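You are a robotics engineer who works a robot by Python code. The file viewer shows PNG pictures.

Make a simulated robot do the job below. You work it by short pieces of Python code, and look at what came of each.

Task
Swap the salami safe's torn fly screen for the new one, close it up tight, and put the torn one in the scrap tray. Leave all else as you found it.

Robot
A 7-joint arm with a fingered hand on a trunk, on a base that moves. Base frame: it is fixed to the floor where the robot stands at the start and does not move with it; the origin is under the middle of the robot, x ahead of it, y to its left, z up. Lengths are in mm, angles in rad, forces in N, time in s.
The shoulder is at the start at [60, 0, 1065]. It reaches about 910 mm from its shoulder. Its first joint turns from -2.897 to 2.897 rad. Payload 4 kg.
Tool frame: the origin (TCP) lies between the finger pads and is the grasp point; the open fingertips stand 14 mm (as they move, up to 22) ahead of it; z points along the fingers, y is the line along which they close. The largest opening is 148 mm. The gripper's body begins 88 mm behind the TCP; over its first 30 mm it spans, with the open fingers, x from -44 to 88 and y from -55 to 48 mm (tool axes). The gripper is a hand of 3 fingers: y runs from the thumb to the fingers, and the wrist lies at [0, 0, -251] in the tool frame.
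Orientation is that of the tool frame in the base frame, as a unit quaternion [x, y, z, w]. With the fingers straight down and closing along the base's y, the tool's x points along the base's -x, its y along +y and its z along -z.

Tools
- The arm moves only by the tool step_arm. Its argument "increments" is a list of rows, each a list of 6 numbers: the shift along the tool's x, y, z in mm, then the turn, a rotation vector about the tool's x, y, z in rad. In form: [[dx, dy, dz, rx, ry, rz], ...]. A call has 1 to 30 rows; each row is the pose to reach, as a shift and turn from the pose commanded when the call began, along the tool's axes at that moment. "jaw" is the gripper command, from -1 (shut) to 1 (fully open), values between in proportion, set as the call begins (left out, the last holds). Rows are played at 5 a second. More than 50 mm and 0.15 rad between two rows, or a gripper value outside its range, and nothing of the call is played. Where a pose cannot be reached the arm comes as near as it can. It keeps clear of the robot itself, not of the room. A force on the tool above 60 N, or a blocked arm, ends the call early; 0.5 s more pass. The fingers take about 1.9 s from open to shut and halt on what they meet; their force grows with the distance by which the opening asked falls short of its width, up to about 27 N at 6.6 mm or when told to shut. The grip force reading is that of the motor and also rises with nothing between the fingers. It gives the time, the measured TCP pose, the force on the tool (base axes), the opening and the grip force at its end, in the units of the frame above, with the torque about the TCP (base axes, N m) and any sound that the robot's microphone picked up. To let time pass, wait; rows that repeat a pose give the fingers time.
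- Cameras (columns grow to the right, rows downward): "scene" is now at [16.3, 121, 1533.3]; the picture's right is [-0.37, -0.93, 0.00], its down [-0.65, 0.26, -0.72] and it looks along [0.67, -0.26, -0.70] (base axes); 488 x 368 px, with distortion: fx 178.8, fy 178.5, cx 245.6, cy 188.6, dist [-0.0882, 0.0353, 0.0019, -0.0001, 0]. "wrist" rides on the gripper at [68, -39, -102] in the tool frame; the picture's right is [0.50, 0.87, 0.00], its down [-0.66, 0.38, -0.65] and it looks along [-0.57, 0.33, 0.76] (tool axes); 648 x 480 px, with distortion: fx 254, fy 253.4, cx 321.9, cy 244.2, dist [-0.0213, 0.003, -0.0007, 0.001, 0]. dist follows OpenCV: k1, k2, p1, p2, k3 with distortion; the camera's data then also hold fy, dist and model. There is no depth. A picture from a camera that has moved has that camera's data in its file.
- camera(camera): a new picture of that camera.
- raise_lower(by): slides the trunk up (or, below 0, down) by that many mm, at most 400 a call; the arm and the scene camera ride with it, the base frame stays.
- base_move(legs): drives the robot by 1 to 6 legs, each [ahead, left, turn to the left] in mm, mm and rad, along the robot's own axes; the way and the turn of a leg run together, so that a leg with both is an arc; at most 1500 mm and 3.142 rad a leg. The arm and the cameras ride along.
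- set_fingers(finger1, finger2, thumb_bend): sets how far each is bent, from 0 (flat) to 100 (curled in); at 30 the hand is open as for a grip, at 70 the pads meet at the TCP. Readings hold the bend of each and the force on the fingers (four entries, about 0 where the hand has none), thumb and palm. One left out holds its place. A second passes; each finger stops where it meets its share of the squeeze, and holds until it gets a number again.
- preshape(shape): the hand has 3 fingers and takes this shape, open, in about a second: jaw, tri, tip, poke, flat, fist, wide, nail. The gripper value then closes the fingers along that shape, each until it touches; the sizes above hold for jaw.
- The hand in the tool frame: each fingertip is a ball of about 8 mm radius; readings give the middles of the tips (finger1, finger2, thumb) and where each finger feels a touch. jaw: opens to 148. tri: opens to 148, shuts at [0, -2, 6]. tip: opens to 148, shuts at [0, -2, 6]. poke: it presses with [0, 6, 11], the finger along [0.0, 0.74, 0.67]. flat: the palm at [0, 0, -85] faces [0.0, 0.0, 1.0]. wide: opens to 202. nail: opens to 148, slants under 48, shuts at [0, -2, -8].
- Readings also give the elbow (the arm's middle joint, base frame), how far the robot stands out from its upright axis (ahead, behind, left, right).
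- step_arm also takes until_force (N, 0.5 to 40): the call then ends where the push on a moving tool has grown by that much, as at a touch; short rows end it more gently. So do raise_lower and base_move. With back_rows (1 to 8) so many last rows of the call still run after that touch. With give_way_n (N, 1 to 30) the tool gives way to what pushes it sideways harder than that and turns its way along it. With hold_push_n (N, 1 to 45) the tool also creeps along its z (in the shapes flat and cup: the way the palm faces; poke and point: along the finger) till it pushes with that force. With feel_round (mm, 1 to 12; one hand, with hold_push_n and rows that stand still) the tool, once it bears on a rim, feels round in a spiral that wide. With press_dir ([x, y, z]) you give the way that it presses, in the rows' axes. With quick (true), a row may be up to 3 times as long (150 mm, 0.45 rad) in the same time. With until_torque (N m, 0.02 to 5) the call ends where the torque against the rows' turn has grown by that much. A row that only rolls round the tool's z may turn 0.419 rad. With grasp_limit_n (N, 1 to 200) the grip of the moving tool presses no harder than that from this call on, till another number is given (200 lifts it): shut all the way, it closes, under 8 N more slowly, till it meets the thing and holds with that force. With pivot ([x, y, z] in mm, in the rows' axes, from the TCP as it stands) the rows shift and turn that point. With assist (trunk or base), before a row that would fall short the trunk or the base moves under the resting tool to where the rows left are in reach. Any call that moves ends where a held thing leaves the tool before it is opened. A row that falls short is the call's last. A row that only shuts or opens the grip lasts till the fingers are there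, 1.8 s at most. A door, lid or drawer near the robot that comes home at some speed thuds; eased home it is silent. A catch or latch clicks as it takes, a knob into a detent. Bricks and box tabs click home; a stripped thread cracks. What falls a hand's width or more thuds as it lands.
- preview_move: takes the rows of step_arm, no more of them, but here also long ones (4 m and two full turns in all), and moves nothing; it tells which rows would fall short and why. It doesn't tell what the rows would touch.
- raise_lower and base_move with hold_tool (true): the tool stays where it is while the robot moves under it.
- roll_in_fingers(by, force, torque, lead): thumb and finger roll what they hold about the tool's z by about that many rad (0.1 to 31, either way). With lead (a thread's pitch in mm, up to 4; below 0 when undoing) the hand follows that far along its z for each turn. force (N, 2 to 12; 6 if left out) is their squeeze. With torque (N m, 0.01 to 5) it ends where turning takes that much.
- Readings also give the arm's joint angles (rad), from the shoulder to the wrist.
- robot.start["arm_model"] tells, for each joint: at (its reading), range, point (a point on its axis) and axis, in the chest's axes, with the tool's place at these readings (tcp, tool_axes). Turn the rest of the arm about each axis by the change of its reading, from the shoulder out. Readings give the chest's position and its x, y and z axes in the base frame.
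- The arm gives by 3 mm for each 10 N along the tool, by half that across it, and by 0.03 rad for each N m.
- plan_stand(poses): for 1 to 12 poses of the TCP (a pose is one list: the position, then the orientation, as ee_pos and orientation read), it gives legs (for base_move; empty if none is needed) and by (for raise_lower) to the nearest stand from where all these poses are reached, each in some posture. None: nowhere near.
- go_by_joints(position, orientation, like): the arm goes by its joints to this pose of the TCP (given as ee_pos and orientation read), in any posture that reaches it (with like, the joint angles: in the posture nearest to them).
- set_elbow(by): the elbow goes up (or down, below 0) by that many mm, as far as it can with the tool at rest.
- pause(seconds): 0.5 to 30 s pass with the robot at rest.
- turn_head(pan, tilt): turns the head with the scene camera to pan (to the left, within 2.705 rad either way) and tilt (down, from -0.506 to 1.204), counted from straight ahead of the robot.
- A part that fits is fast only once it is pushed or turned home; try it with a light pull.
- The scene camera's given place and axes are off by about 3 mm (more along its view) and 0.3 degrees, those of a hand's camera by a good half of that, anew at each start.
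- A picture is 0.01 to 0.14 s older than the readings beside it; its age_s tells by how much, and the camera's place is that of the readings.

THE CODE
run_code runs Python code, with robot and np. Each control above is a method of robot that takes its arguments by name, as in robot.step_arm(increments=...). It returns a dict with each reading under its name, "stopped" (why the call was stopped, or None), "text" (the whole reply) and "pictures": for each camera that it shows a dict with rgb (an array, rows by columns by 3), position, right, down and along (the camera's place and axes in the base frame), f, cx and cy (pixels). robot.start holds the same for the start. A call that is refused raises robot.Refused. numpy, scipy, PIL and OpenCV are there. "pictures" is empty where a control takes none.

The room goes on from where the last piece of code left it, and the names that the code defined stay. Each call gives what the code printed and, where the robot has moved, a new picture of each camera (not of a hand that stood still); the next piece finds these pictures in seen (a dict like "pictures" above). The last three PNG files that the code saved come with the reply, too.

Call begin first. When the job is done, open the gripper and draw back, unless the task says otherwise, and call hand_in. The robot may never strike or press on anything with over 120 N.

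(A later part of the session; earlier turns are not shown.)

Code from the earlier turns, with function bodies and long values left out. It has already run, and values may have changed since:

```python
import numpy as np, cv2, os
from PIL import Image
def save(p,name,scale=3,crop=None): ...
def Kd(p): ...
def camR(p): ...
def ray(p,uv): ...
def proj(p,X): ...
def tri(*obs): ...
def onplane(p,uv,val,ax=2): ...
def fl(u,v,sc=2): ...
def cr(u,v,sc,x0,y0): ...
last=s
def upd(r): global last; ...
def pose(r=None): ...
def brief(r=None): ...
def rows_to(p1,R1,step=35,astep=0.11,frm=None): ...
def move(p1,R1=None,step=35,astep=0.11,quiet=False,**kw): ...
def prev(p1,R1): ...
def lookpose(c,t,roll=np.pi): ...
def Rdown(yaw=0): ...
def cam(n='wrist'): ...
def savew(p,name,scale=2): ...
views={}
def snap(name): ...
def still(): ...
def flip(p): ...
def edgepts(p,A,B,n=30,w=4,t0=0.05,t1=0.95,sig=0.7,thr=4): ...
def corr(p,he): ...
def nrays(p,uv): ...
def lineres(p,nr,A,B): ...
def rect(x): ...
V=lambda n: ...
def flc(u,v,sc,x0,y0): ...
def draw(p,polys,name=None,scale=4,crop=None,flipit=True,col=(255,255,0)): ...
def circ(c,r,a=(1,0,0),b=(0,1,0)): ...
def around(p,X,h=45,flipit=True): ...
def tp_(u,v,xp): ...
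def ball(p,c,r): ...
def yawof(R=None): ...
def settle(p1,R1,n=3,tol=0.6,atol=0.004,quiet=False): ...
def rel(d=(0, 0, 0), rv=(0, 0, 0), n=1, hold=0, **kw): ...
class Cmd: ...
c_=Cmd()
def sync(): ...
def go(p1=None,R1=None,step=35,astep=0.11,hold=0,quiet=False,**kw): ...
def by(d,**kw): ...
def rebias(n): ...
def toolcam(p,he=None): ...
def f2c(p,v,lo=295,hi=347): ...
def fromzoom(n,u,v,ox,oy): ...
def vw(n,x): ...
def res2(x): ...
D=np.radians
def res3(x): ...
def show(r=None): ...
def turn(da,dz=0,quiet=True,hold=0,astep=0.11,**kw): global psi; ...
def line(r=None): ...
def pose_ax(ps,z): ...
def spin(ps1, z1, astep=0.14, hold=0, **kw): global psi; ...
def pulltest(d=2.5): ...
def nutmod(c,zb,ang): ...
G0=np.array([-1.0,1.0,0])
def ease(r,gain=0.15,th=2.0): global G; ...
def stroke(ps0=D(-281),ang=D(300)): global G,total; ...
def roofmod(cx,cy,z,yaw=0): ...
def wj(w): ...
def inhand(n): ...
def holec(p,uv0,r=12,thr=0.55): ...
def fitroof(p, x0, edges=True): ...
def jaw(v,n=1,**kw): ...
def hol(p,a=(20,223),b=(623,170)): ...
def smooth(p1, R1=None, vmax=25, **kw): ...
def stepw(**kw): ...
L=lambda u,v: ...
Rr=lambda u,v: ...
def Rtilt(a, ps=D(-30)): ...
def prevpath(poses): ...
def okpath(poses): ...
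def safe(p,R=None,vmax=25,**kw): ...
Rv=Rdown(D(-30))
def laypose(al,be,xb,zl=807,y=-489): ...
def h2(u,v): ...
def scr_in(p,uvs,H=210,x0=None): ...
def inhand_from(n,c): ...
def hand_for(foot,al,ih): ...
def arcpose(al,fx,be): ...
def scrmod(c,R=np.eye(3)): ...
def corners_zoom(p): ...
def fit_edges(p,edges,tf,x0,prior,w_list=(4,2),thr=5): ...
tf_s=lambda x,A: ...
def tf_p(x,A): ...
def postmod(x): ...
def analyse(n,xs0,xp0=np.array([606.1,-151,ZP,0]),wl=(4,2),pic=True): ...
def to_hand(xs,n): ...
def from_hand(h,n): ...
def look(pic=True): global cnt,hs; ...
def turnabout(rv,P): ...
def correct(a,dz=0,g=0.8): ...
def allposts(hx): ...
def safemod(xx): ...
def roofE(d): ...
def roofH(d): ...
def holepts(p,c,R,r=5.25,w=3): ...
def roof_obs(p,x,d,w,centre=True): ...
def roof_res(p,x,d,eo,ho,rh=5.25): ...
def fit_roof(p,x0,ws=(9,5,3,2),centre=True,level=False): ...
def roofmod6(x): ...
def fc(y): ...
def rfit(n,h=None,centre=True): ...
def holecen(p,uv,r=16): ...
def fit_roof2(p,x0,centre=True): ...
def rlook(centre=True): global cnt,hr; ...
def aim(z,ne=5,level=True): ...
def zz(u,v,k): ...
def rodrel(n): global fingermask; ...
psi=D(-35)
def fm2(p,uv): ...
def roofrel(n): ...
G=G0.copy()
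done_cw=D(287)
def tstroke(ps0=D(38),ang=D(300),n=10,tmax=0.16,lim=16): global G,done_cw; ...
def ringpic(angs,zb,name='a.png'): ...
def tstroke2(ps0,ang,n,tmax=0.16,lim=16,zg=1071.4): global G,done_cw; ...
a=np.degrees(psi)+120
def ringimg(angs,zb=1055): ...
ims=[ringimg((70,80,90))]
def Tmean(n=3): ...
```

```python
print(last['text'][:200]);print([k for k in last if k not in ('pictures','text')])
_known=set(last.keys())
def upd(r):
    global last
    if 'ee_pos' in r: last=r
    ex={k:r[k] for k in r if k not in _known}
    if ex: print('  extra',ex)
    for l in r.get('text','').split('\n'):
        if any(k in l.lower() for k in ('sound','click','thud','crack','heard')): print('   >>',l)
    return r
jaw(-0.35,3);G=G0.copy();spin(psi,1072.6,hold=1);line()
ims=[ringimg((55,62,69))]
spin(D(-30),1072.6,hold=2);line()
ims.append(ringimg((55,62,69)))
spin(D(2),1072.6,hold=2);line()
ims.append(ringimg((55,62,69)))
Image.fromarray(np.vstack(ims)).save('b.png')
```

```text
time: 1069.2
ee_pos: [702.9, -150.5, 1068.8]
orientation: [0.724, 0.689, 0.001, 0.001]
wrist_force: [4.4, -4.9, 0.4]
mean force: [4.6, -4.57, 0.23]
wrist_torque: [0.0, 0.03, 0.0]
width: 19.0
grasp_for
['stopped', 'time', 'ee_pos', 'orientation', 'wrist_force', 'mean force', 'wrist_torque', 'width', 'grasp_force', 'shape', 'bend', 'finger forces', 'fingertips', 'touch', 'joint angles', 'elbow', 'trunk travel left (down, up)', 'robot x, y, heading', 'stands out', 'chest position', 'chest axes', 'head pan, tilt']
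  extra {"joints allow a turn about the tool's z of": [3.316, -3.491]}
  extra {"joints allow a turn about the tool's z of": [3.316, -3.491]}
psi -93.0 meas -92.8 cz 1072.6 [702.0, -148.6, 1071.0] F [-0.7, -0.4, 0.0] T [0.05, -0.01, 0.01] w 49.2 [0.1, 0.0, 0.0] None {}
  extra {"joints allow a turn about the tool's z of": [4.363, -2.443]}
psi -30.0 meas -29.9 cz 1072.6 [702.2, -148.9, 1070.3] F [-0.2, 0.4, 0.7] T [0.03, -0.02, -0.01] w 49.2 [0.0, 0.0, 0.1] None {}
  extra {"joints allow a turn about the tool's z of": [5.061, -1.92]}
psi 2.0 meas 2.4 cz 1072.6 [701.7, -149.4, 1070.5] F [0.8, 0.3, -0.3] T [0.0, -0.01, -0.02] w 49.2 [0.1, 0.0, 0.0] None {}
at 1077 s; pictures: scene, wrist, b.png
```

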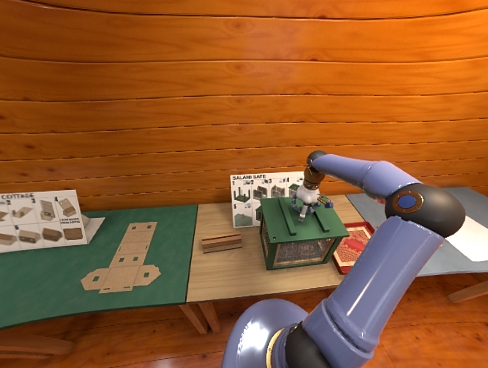

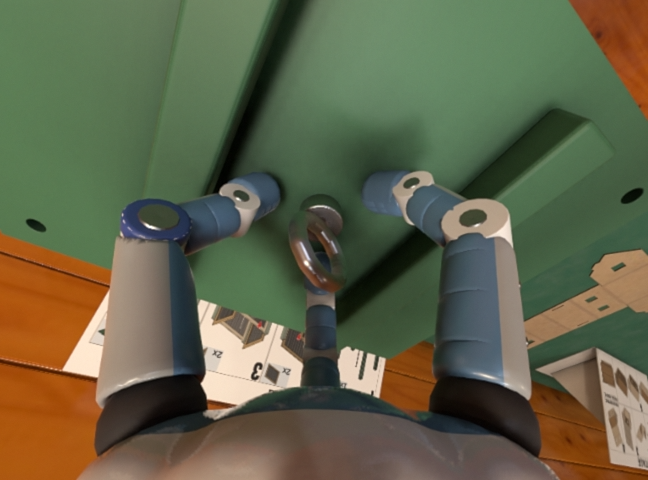

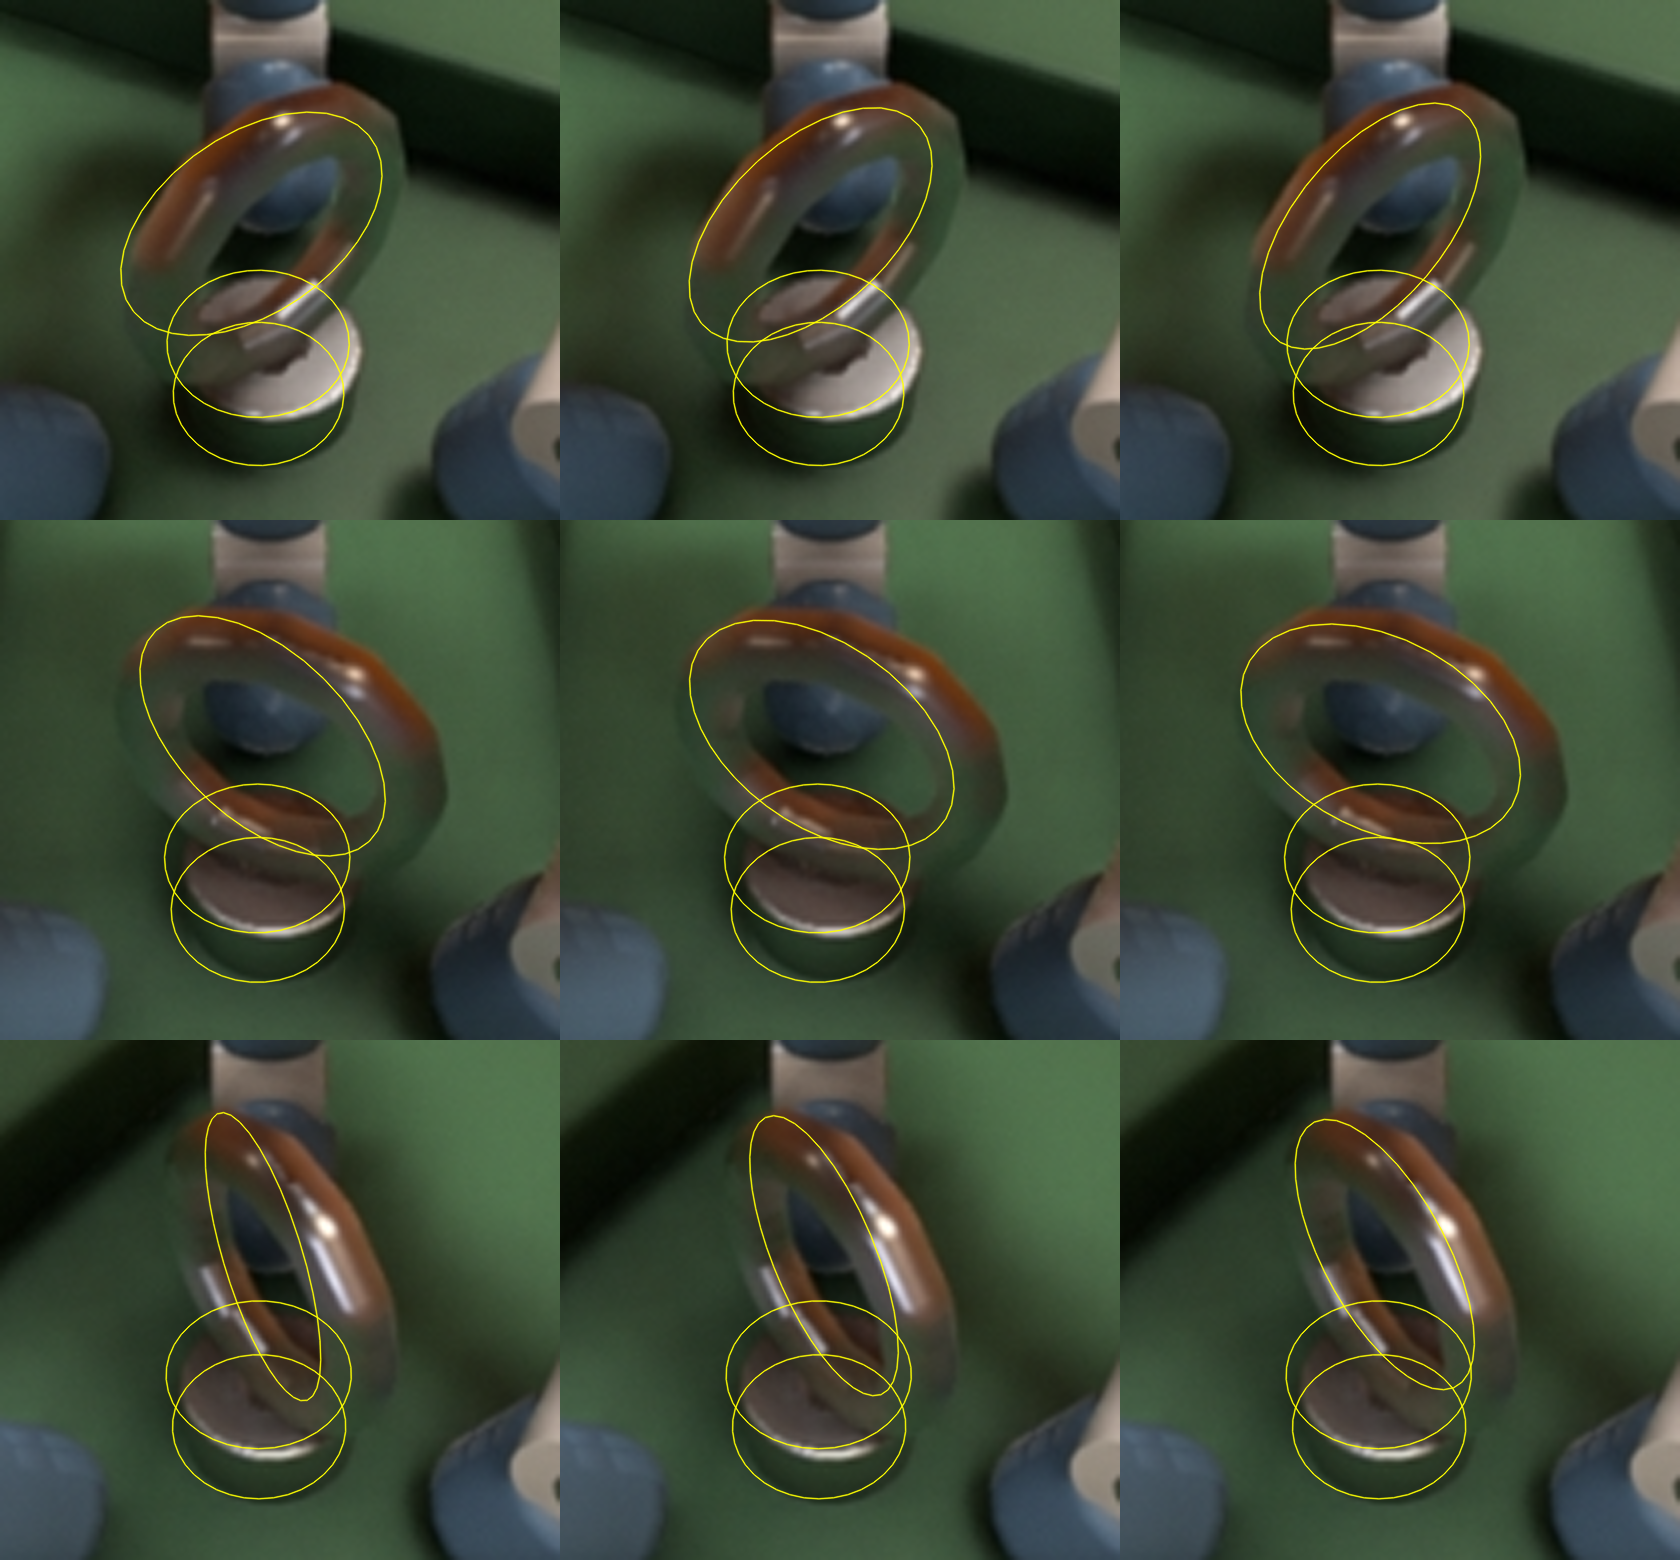

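```python
_known.add("joints allow a turn about the tool's z of")
spin(D(5),1071.9,hold=1);line()
jaw(-1,3,grasp_limit_n=18);line();show()
ims=[ringimg((58,65,72))]
for k in range(7):
    r=spin(psi-D(3),c_.p[2],hold=2);line();t=Tmean(2);print('   T',round(t,2),last['fingertips'])
    if r['stopped'] or np.linalg.norm(r['wrist_force'])>9 or t>0.36: print('STOP');break
ims.append(ringimg((51,58,65)))
Image.fromarray(np.vstack(ims)).save('b.png')
```

```text
psi 5.0 meas 4.8 cz 1071.9 [701.7, -149.4, 1070.1] F [0.1, 0.5, -0.5] T [0.0, -0.01, 0.0] w 49.2 [0.0, 0.0, 0.0] None {}
psi 5.0 meas 4.8 cz 1071.9 [701.4, -150.6, 1069.0] F [-1.7, 0.4, -0.1] T [-0.02, 0.01, 0.01] w 19.7 [11.2, 10.7, 11.0] None {}
    {'finger forces': [11.2, 10.7, 0.0, 0.0, 11.0, 0.1], 'fingertips': [[13.7, 8.7, 5.3], [-14.9, 9.7, 4.9], [0.0, -16.0, 5.3]], 'touch': [[9.9, 5.6, 5.7], [-11.1, 6.5, 4.9], [0.7, -10.7, 4.7]]}
psi 2.0 meas 2.3 cz 1071.9 [701.6, -150.5, 1069.1] F [-0.3, 0.5, 0.1] T [-0.01, 0.04, 0.01] w 19.7 [11.7, 10.2, 11.3] None {}
   T 0.04 [[14.0, 8.2, 4.3], [-14.9, 9.7, 4.9], [0.0, -16.0, 5.3]]
psi -1.0 meas -0.8 cz 1071.9 [701.8, -150.2, 1069.1] F [0.3, -0.9, -3.3] T [0.02, 0.04, 0.08] w 19.9 [16.0, 13.8, 17.8] None {}
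   T 0.09 [[14.0, 8.2, 4.3], [-14.3, 9.1, 4.5], [0.0, -16.0, 5.3]]
psi -4.0 meas -3.6 cz 1071.9 [701.6, -149.9, 1070.6] F [0.1, 1.0, -2.4] T [0.01, 0.04, 0.18] w 20.1 [15.1, 14.5, 19.4] None {}
   T 0.2 [[14.4, 9.0, 5.0], [-14.3, 9.1, 4.5], [0.0, -16.0, 5.3]]
psi -7.0 meas -6.7 cz 1071.9 [700.5, -151.8, 1068.8] F [-0.9, -4.0, 0.1] T [0.13, 0.0, 0.13] w 18.5 [16.4, 9.4, 18.0] None {}
   T 0.01 [[9.4, -11.4, -0.9], [-7.8, -4.2, -0.9], [0.6, -7.6, 2.7]]
psi -10.0 meas -10.2 cz 1071.9 [701.2, -157.5, 1070.8] F [0.3, -16.6, -0.4] T [0.04, -0.08, 0.02] w 13.1 [0.0, 20.2, 29.3] None {}
   T 0.04 [[8.2, -8.6, -0.2], [-7.4, -5.5, -1.4], [0.6, -7.6, 2.7]]
STOP
at 1090 s; pictures: scene, wrist, b.png
```

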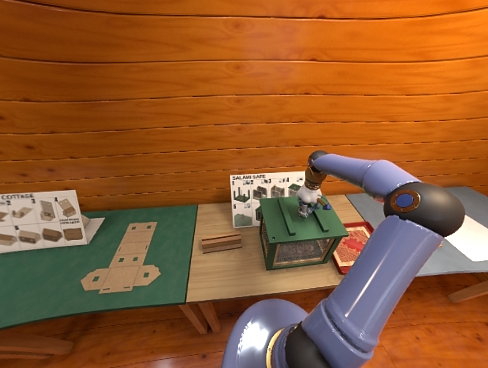

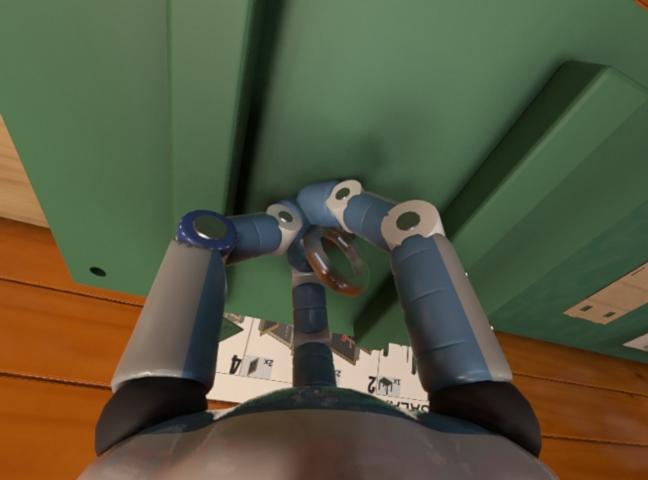

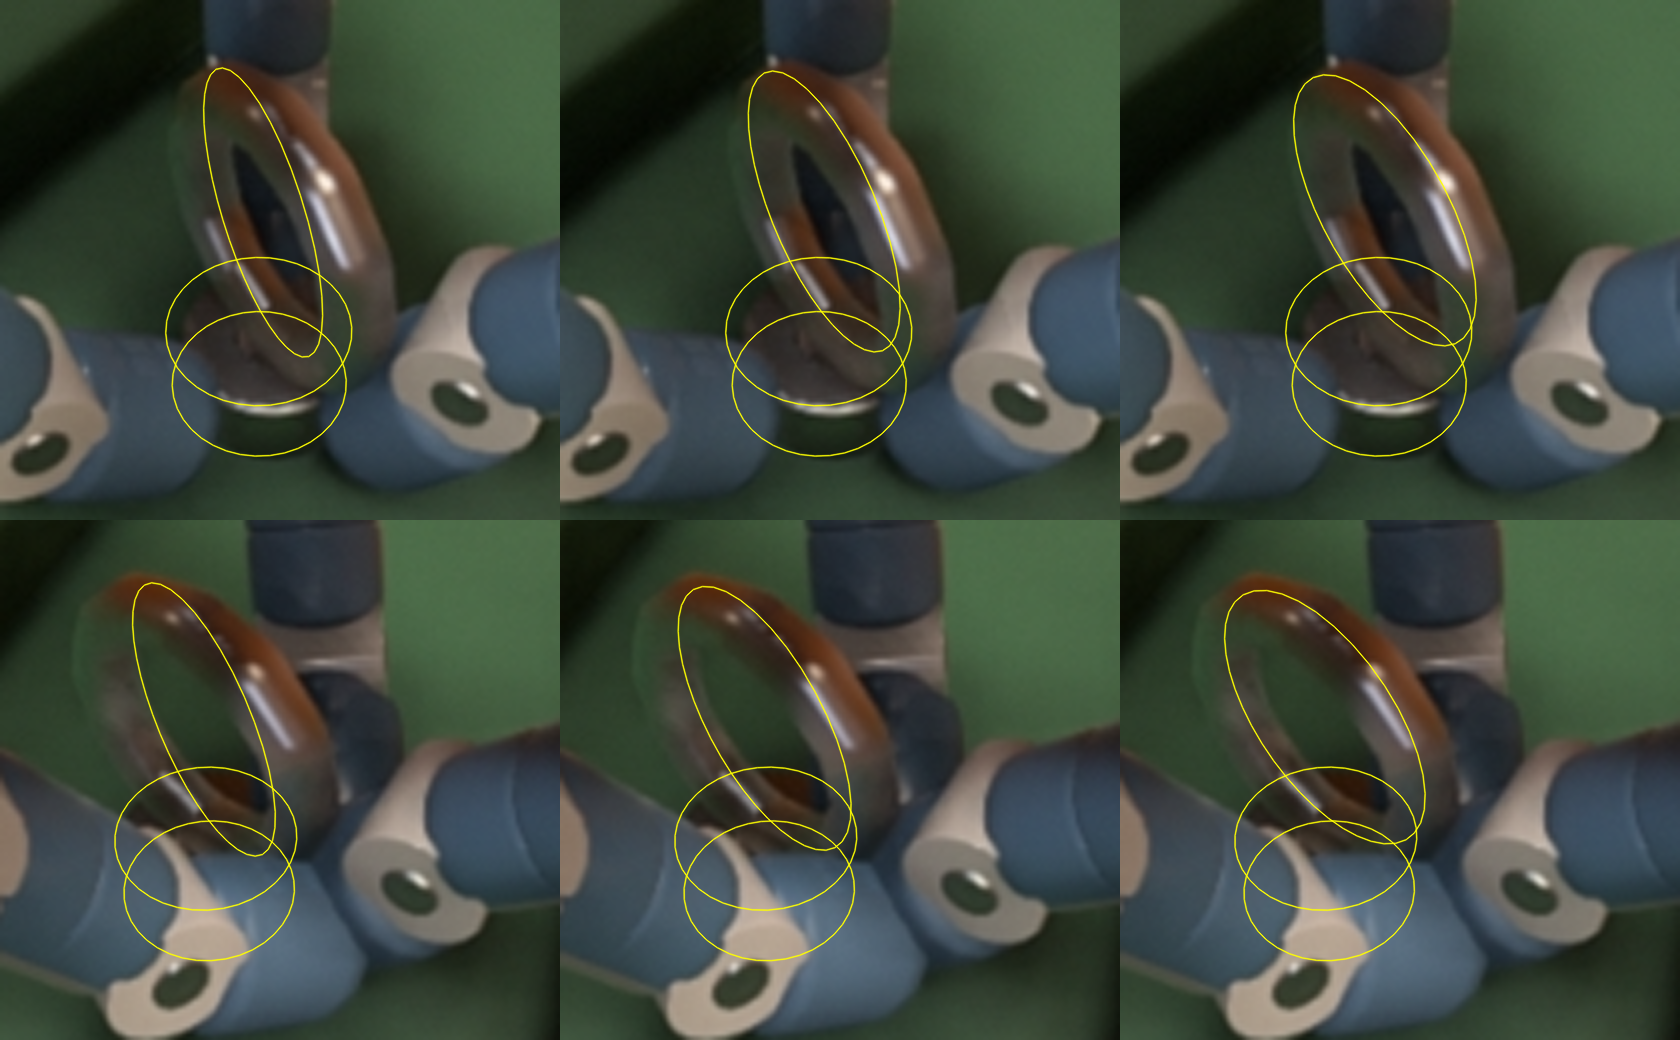

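```python
jaw(-0.3,4);line();show()
spin(psi,1073.5,hold=2);line()
ims=[ringimg((58,65,72))]
spin(D(-30),1073.5,hold=2);line()
ims.append(ringimg((58,65,72)))
Image.fromarray(np.vstack(ims)).save('b.png')
```

```text
psi -10.0 meas -10.2 cz 1071.9 [701.3, -159.6, 1070.1] F [0.3, 5.0, 1.3] T [-0.05, 0.04, -0.01] w 52.1 [0.0, 0.1, 5.3] None {}
    {'finger forces': [0.0, 0.1, 0.0, 0.0, 5.3, 0.1], 'fingertips': [[30.2, 16.7, 5.9], [-28.8, 16.9, 5.7], [0.9, -33.1, 6.4]], 'touch': [None, None, [-0.8, -45.9, -5.3]]}
psi -10.0 meas -9.8 cz 1073.5 [702.1, -148.3, 1070.5] F [-0.4, 0.4, 0.2] T [0.01, 0.03, -0.02] w 53.3 [0.0, 0.0, 0.1] None {}
psi -30.0 meas -30.0 cz 1073.5 [702.2, -148.7, 1070.7] F [-0.2, -0.9, -0.2] T [-0.02, -0.01, -0.02] w 53.3 [0.1, 0.0, 0.1] None {}
at 1096 s; pictures: scene, wrist, b.png
```

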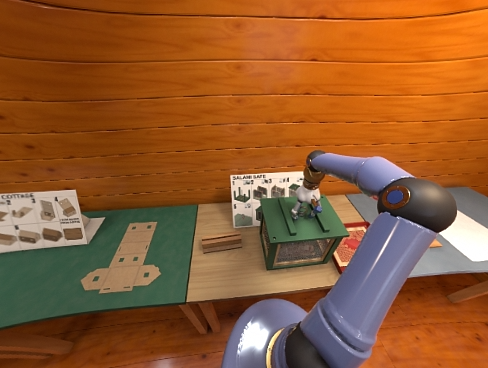

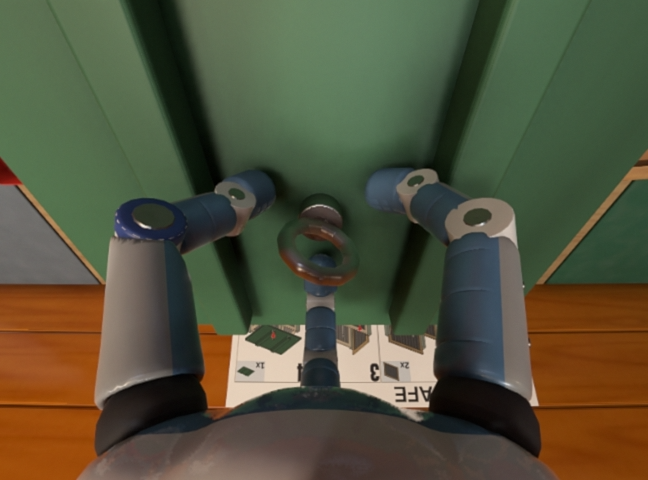

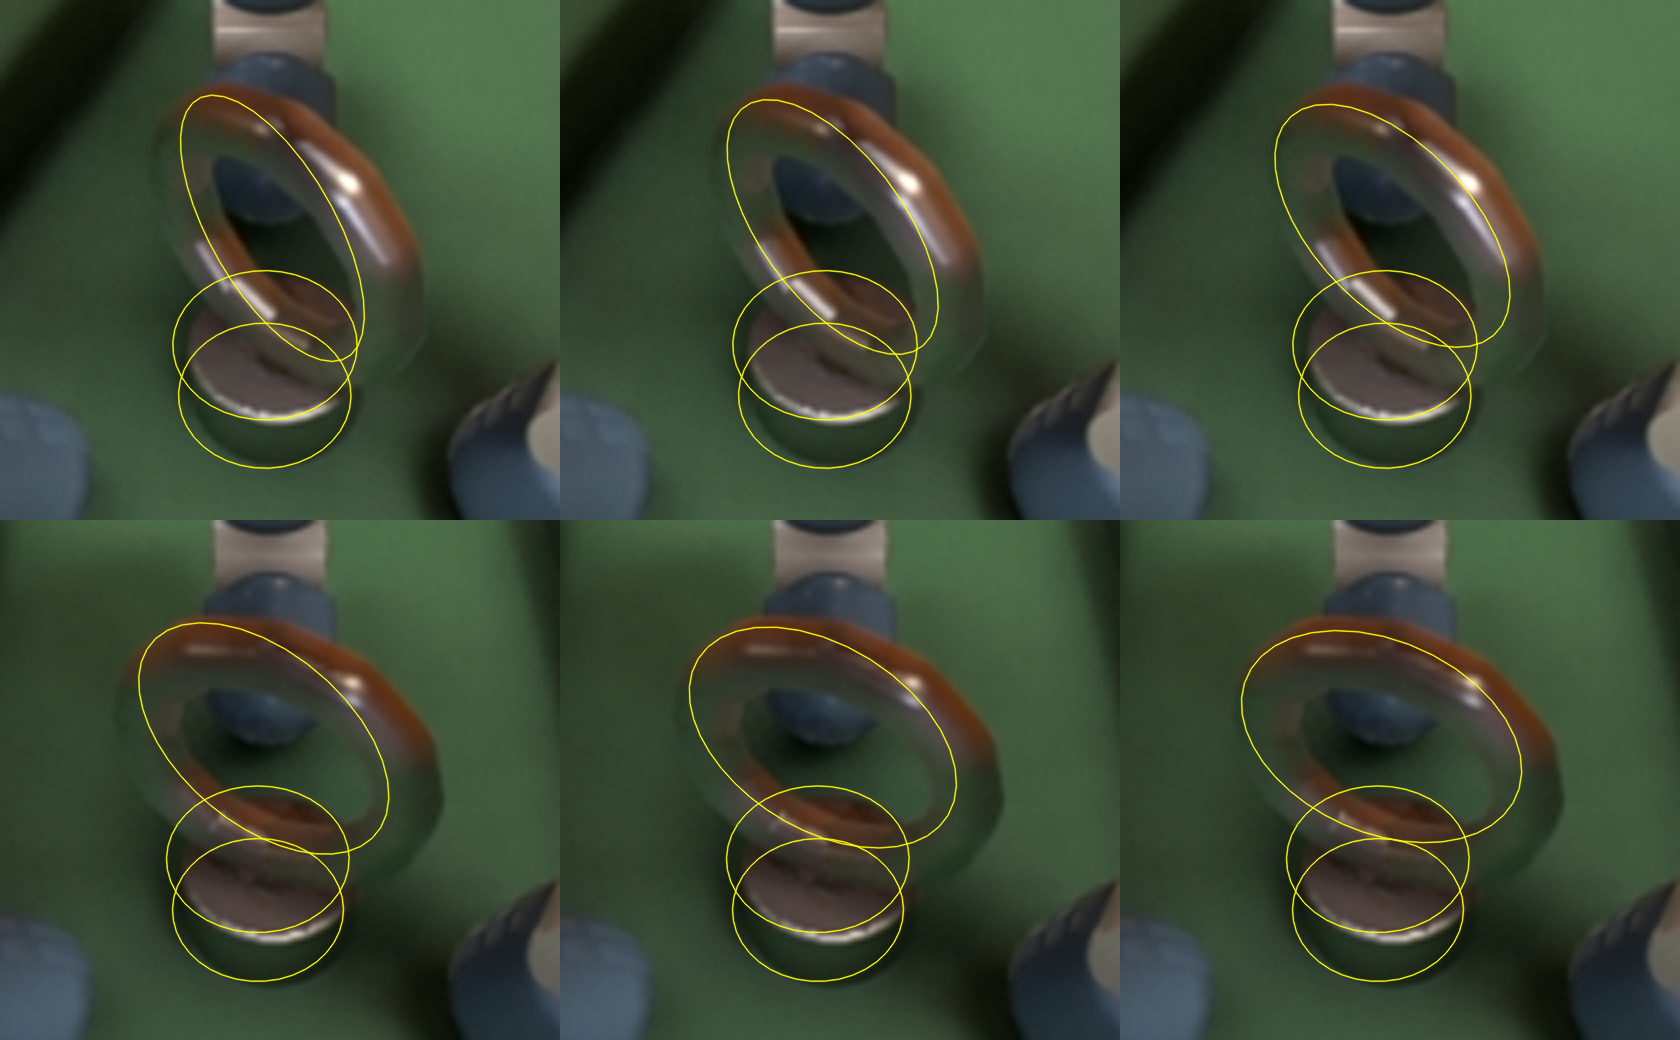

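```python
spin(psi,1150.,hold=1) if False else None
by([0,0,90],step=25);
print(list(views.keys()))
for k in views:
    v=views[k]
    try:
        w=v['wrist'] if 'wrist' in v else v
        print(k,np.round(w['position'],0),np.round(w['along'],2))
    except Exception as e: print(k,e)
```

```text
t 1097.0 pos [ 701.7 -150.  1160.8] z [ 0. -0. -1.] y [ 0.5   0.87 -0.  ] F [-0.5, -0.2, -0.1] T [0.03, -0.01, -0.01] w 53.3 g 0.0 stop None
['r1', 'r2', 'r3', 'h3', 'h2', 'h1', 'h4', 'low1', 'n1', 'n2', 'n3', 'n4', 'n5', 'n6', 'tmp', 'nutfree', 'n7', 't1', 't2', 'n8', 'n9', 'n10', 'b1', 'g0', 'g1', 'g2', 'g3', 'g4', 'g5', 'g6', 'o1', 'o2', 'pl', 'pm', 'pr', 'tr1', 'tr2', 's0', 's1', 's2', 'x0', 'x1', 'x2', 'x3', 'y0', 'y1', 'y2', 'y3', 'y4', 'y5', 'tr3', 'ns1', 'ns2', 'ns3', 'ns4', 'ns5', 'i0', 'i1', 'i2', 'i3', 'i4', 'i5', 'i6', 'i7', 'i8', 'i9', 'i10', 'i11', 'seat', 'q1', 'q2', 'q3', 'q4', 'k0', 'k1', 'k12', 'k13', 'k14', 'k15', 'k16', 'k17', 'k18', 'k19', 'k20', 'k21', 'k22', 'u0', 'u1', 'u2', 'u3', 'u4', 'u5', 'v0', 'v1122', 'v1116', 'v1110', 'w0', 'w1', 'w2', 'w3', 'w4', 'rt0']
r1 [ 612. -151. 1273.] [ 0.65  0.   -0.76]
r2 [ 704.  -74. 1270.] [ 0.   -0.65 -0.76]
r3 [ 783. -152. 1272.] [-0.65  0.   -0.76]
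h3 [ 836. -151. 1352.] [-0.65 -0.   -0.76]
h2 [ 707.   17. 1351.] [ 0.01 -0.66 -0.76]
h1 [ 561. -152. 1355.] [ 0.65  0.   -0.76]
h4 [ 694. -318. 1352.] [ 0.1   0.65 -0.76]
low1 [ 560. -149. 1148.] [ 1.    0.01 -0.06]
n1 [ 747. -211. 1187.] [-0.37  0.54 -0.76]
n2 [ 670. -222. 1178.] [ 0.28  0.59 -0.76]
n3 [ 668. -222. 1183.] [ 0.28  0.59 -0.76]
n4 [ 684. -229. 1179.] [ 0.15  0.64 -0.76]
n5 [ 626. -174. 1179.] [ 0.63  0.19 -0.76]
n6 [ 644.  -98. 1180.] [ 0.48 -0.45 -0.76]
tmp [ 638. -176. 1182.] [ 0.56  0.33 -0.76]
nutfree [ 650. -211. 1180.] [ 0.43  0.49 -0.76]
n7 [ 651. -210. 1218.] [ 0.43  0.49 -0.76]
t1 [ 481.  148. 1301.] [ 0.66 -0.   -0.76]
t2 [ 464.  329. 1224.] [ 0.65  0.   -0.76]
n8 [492. 434. 917.] [ 0.65  0.   -0.76]
n9 [492. 434. 918.] [ 0.66  0.   -0.75]
n10 [491. 434. 987.] [ 0.65 -0.   -0.76]
b1 [ 635. -174. 1202.] [ 0.56  0.33 -0.76]
g0 [ 634. -172. 1175.] [ 0.57  0.33 -0.75]
g1 [ 636. -174. 1182.] [ 0.56  0.33 -0.76]
g2 [ 635. -177. 1215.] [ 0.57  0.33 -0.76]
g3 [ 514.  173. 1215.] [ 0.57  0.33 -0.76]
g4 [515. 174. 978.] [ 0.57  0.33 -0.76]
g5 [514. 170. 936.] [ 0.57  0.33 -0.76]
g6 [ 516.  170. 1005.] [ 0.57  0.33 -0.76]
o1 [ 565. -150. 1300.] [ 0.65 -0.   -0.76]
o2 [ 761. -201. 1301.] [-0.49  0.43 -0.76]
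pl [ 565.  -27. 1192.] [ 0.66  0.   -0.75]
pm [ 560. -150. 1192.] [ 0.66  0.   -0.76]
pr [ 559. -278. 1193.] [ 0.66  0.   -0.76]
tr1 [ 479. -481. 1220.] [ 0.66  0.   -0.75]
tr2 [ 411. -478. 1102.] [ 0.66  0.   -0.76]
s0 [ 522. -150. 1158.] [ 0.65 -0.01 -0.76]
s1 [ 524. -150. 1135.] [ 0.65 -0.01 -0.76]
s2 [ 525. -149. 1327.] [ 0.65 -0.01 -0.76]
x0 [ 525. -150. 1346.] [ 0.65 -0.01 -0.76]
x1 [ 524. -149. 1354.] [ 0.65 -0.01 -0.76]
x2 [ 522. -149. 1362.] [ 0.65 -0.01 -0.76]
x3 [ 523. -150. 1373.] [ 0.65 -0.01 -0.76]
y0 [ 558. -492. 1174.] [ 0.65  0.   -0.76]
y1 [ 528. -492. 1076.] [ 0.88 -0.   -0.48]
y2 [ 529. -493. 1090.] [ 0.87  0.   -0.49]
y3 [ 479. -480.  964.] [ 0.99 -0.06  0.09]
y4 [ 471. -484.  896.] [ 0.95 -0.05  0.3 ]
y5 [ 449. -484.  836.] [ 0.97 -0.05  0.23]
tr3 [ 462. -480. 1200.] [ 0.66 -0.   -0.75]
ns1 [ 564.  202. 1261.] [ 0.65 -0.   -0.76]
ns2 [ 690.  203. 1190.] [ 0.65 -0.   -0.76]
ns3 [ 684.  197. 1149.] [ 0.65  0.06 -0.76]
ns4 [ 682.  196. 1124.] [ 0.65  0.06 -0.76]
ns5 [ 682.  198. 1196.] [ 0.65  0.06 -0.76]
i0 [ 523. -151. 1371.] [ 0.66  0.   -0.75]
i1 [ 524. -151. 1368.] [ 0.63 -0.   -0.77]
i2 [ 523. -152. 1364.] [ 0.63  0.   -0.77]
i3 [ 526. -153. 1361.] [ 0.63  0.   -0.77]
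i4 [ 525. -153. 1359.] [ 0.63  0.01 -0.77]
i5 [ 525. -152. 1356.] [ 0.63  0.   -0.77]
i6 [ 526. -151. 1354.] [ 0.63  0.   -0.77]
i7 [ 525. -152. 1351.] [ 0.63  0.   -0.77]
i8 [ 525. -151. 1350.] [ 0.63  0.   -0.77]
i9 [ 524. -152. 1344.] [ 0.63  0.   -0.77]
i10 [ 525. -152. 1338.] [ 0.63  0.   -0.77]
i11 [ 524. -150. 1328.] [ 0.63  0.   -0.77]
seat [ 523. -156. 1135.] [ 0.63  0.   -0.77]
q1 [ 562. -149. 1204.] [ 0.65 -0.   -0.76]
q2 [ 636. -174. 1235.] [ 0.57  0.33 -0.76]
q3 [ 701.  -71. 1252.] [ 0.01 -0.66 -0.76]
q4 [ 799. -149. 1252.] [-0.65 -0.   -0.76]
k0 [515. 173. 951.] [ 0.57  0.33 -0.76]
k1 [516. 172. 941.] [ 0.56  0.33 -0.76]
k12 [ 635. -176. 1216.] [ 0.56  0.33 -0.76]
k13 [ 636. -176. 1212.] [ 0.56  0.33 -0.76]
k14 [ 635. -176. 1210.] [ 0.56  0.33 -0.76]
k15 [ 636. -176. 1206.] [ 0.56  0.33 -0.76]
k16 [ 635. -176. 1204.] [ 0.56  0.33 -0.76]
k17 [ 638. -176. 1206.] [ 0.54  0.34 -0.77]
k18 [ 638. -177. 1205.] [ 0.54  0.34 -0.77]
k19 [ 637. -177. 1202.] [ 0.54  0.34 -0.77]
k20 [ 637. -177. 1190.] [ 0.54  0.34 -0.77]
k21 [ 636. -180. 1188.] [ 0.56  0.36 -0.75]
k22 [ 635. -178. 1177.] [ 0.56  0.36 -0.75]
u0 [ 562. -154. 1326.] [ 0.65  0.   -0.76]
u1 [493. 436. 979.] [ 0.65 -0.   -0.76]
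u2 [493. 426. 931.] [ 0.65  0.04 -0.76]
u3 [495. 426. 918.] [ 0.65  0.05 -0.76]
u4 [495. 426. 918.] [ 0.65  0.05 -0.76]
u5 [494. 426. 958.] [ 0.65  0.05 -0.76]
v0 [ 664. -219. 1196.] [ 0.33  0.57 -0.76]
v1122 [ 662. -221. 1224.] [ 0.33  0.57 -0.76]
v1116 [ 662. -221. 1219.] [ 0.32  0.57 -0.76]
v1110 [ 662. -220. 1212.] [ 0.33  0.57 -0.75]
w0 [ 659. -149. 1172.] [ 0.65  0.01 -0.76]
w1 [ 659. -141. 1172.] [ 0.65 -0.05 -0.76]
w2 [ 625. -144. 1182.] [ 0.65 -0.05 -0.76]
w3 [ 625. -143. 1179.] [ 0.65 -0.05 -0.76]
w4 [ 623. -143. 1177.] [ 0.65 -0.05 -0.76]
rt0 [ 623. -144. 1177.] [ 0.65 -0.05 -0.76]
at 1097 s; pictures: scene, wrist
```

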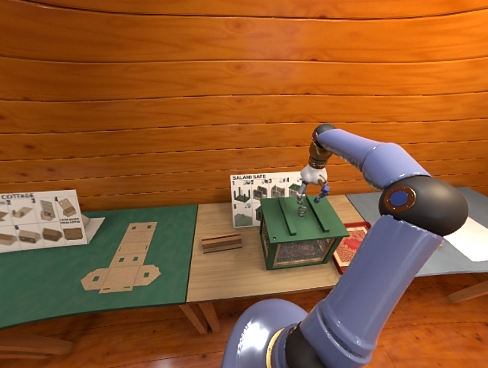

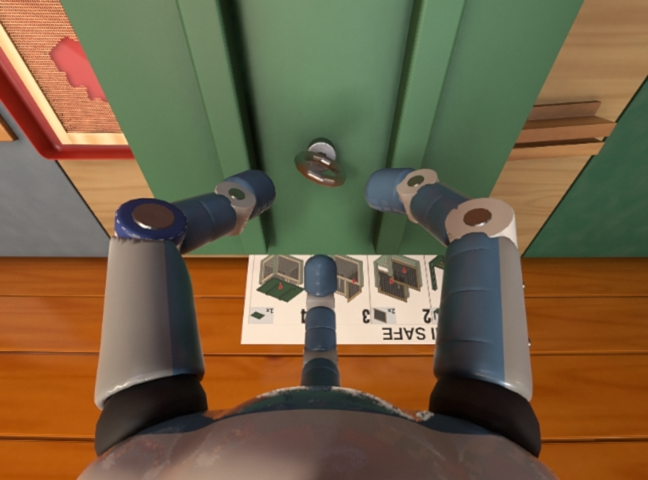

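```python
pl,Rl=views['low1']['tool'];print(pl,Rl)
for t in ([104,63,-4],[-104,63,-4],[0,-117,-4],[0,0,-88],[68,-39,-102]): print(np.round(pl+Rl@np.array(t)))
by([0,0,40],quiet=True)
upd(robot.preshape(shape='wide'))
safe(pl+[-20,0,60],Rl,vmax=40)
safe(pl,Rl,vmax=20);still()
snap('low2')
a=draw(V('low1'),[],None,4,(200,230,450,420));b=draw(V('low2'),[],None,4,(200,230,450,420))
Image.fromarray(np.vstack([a,b])).save('a.png')
print(views['low1']['position'],views['low2']['position'])
```

```text
[ 687.6 -149.1 1131. ] [[-0.61  0.35  0.71]
 [ 0.5   0.87  0.01]
 [-0.61  0.36 -0.7 ]]
[ 643.  -43. 1092.]
[ 770. -146. 1220.]
[ 644. -251. 1092.]
[ 625. -150. 1193.]
[ 560. -150. 1147.]
psi -30.0 meas -39.5 cz 1191.0 [667.5, -150.6, 1190.0] F [-0.8, -0.3, -0.5] T [0.01, 0.01, 0.01] w 201.1 [0.0, 0.0, 0.0] None {}
psi -30.0 meas -39.4 cz 1131.0 [687.9, -147.5, 1127.9] F [0.2, 0.2, 0.7] T [-0.03, 0.0, -0.03] w 201.1 [0.1, 0.1, 0.0] None {}
[ 559.9 -149.4 1148.3] [ 561.  -149.6 1144.2]
at 1103 s; pictures: scene, wrist, a.png
```

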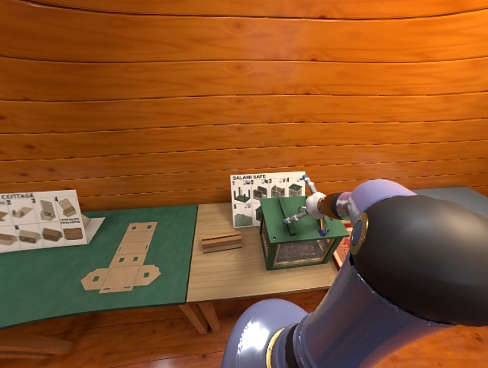

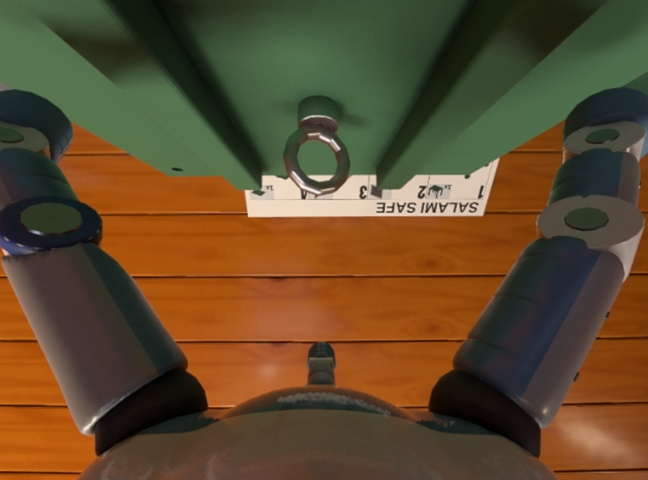

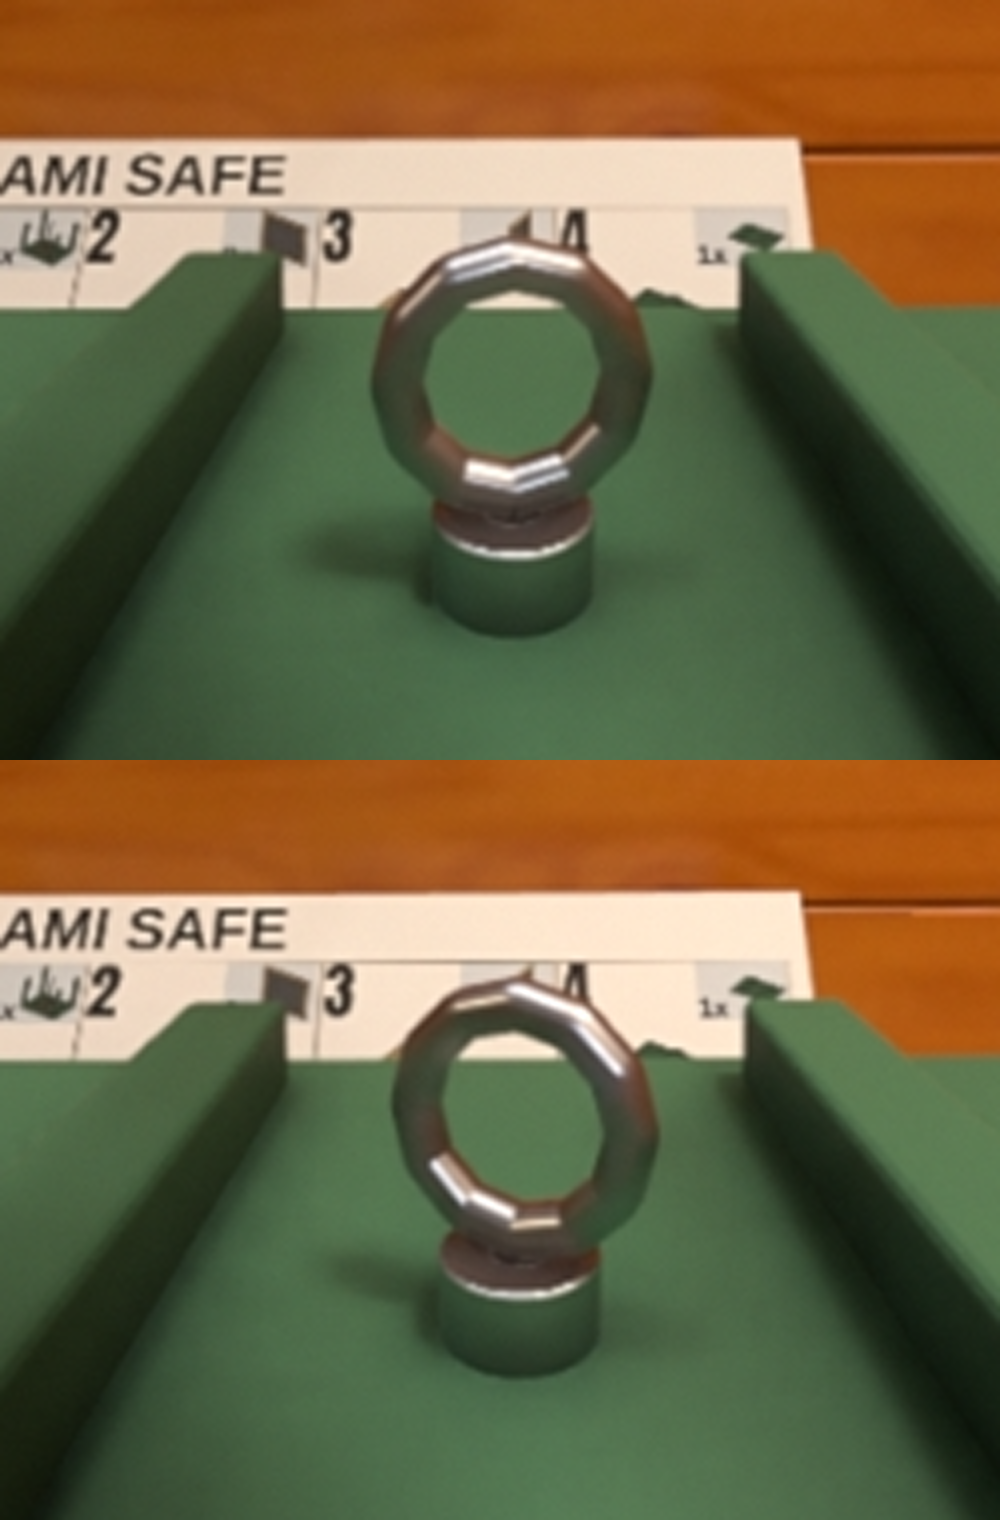

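```python
safe(pl+[-30,0,80],Rl,vmax=30)
p1,R1=lookpose((400,-150,1170),(640,-150,1010))
print(p1,R1[:,2])
for t in ([104,63,-4],[-104,63,-4],[0,-117,-4],[0,0,-88]): print(np.round(p1+R1@np.array(t)))
safe(p1+[0,0,110],R1,vmax=40)
safe(p1,R1,vmax=30);still()
savew(snap('f1'),'a.png');print(last['joint angles'])
```

```text
psi -30.0 meas -39.3 cz 1211.0 [655.3, -149.4, 1206.7] F [0.7, 0.3, 0.2] T [-0.02, -0.01, -0.01] w 201.1 [0.1, 0.0, 0.0] None {}
[ 502.59 -149.32 1091.84] [ 0.27  0.   -0.96]
[ 445.  -43. 1080.]
[ 619. -146. 1128.]
[ 445. -251. 1080.]
[ 479. -149. 1177.]
psi -30.0 meas -30.7 cz 1201.8 [500.6, -153.2, 1199.3] F [0.5, -0.1, -0.3] T [0.01, 0.04, -0.01] w 201.1 [0.1, 0.1, 0.0] None {}
psi -30.0 meas -30.7 cz 1091.8 [499.5, -148.2, 1090.8] F [-0.2, 0.4, -0.7] T [0.02, -0.03, 0.0] w 201.1 [0.1, 0.0, 0.0] None {}
[1.667, -0.408, 0.787, 2.452, 0.651, 0.915, -2.34]
at 1109 s; pictures: scene, wrist, a.png
```

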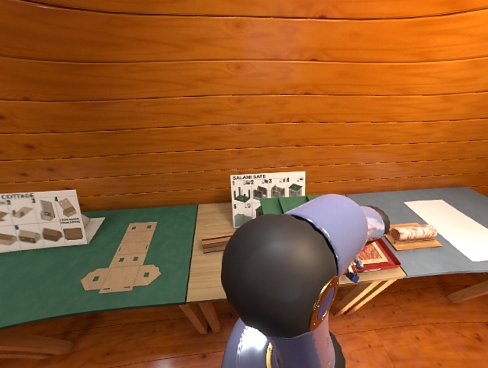

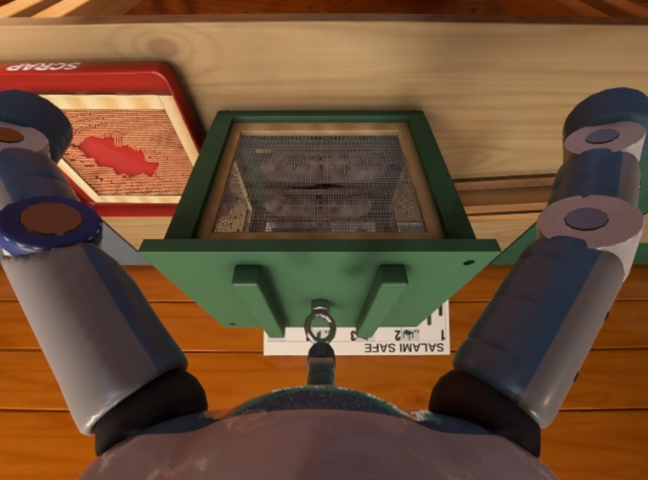

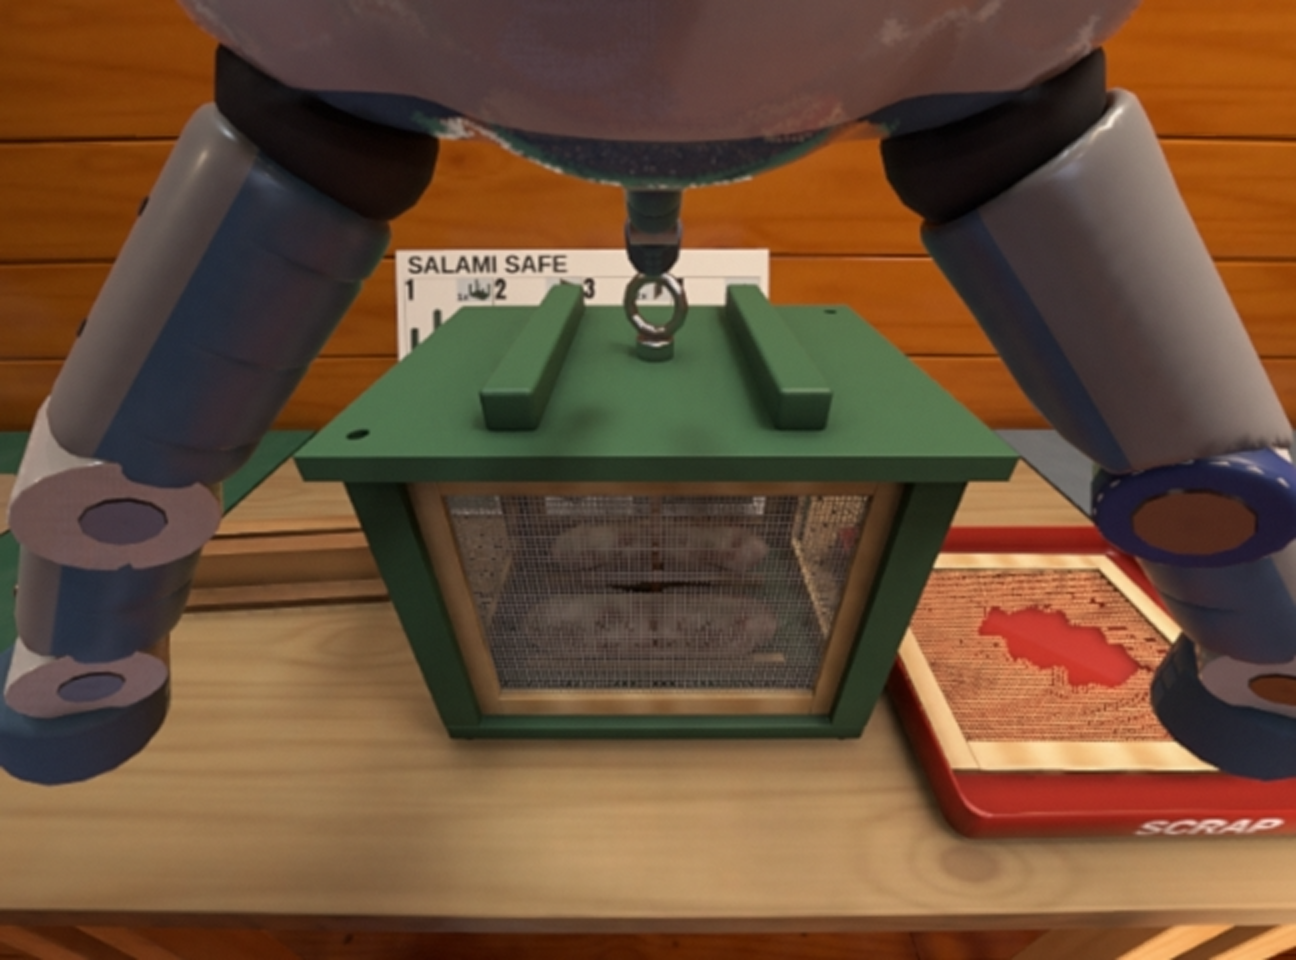

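```python
safe(p1+[0,0,140],R1,vmax=40)
upd(robot.preshape(shape='jaw'));jaw(1,3)
safe((470,-330,1260),Rv,vmax=40);upd(robot.pause(seconds=2))
savew(snap('f2'),'a.png')
s=robot.camera(camera='scene')['pictures']['scene']
Image.fromarray(cv2.resize(s['rgb'][140:330,0:488],None,fx=3,fy=3,interpolation=cv2.INTER_CUBIC)).save('b.png')
Image.fromarray(cv2.resize(robot.start['pictures']['scene']['rgb'],None,fx=3,fy=3,interpolation=cv2.INTER_CUBIC)).save('c.png')
brief()
```

```text
psi -30.0 meas -30.8 cz 1231.8 [500.2, -150.7, 1229.8] F [0.0, 0.1, 0.3] T [0.01, 0.0, 0.02] w 201.1 [0.0, 0.0, 0.1] None {}
psi -30.0 meas -29.8 cz 1260.0 [468.3, -332.7, 1259.3] F [-0.1, -0.5, 0.4] T [0.0, -0.03, -0.01] w 147.7 [0.0, 0.0, 0.1] None {}
t 1116.3 pos [ 467.5 -332.7 1258. ] z [ 0.  0. -1.] y [0.5  0.87 0.  ] F [-0.3, 0.8, 0.0] T [-0.02, 0.03, 0.01] w 147.7 g 0.1 stop None
at 1116 s; pictures: scene, wrist, a.png, b.png, c.png
```

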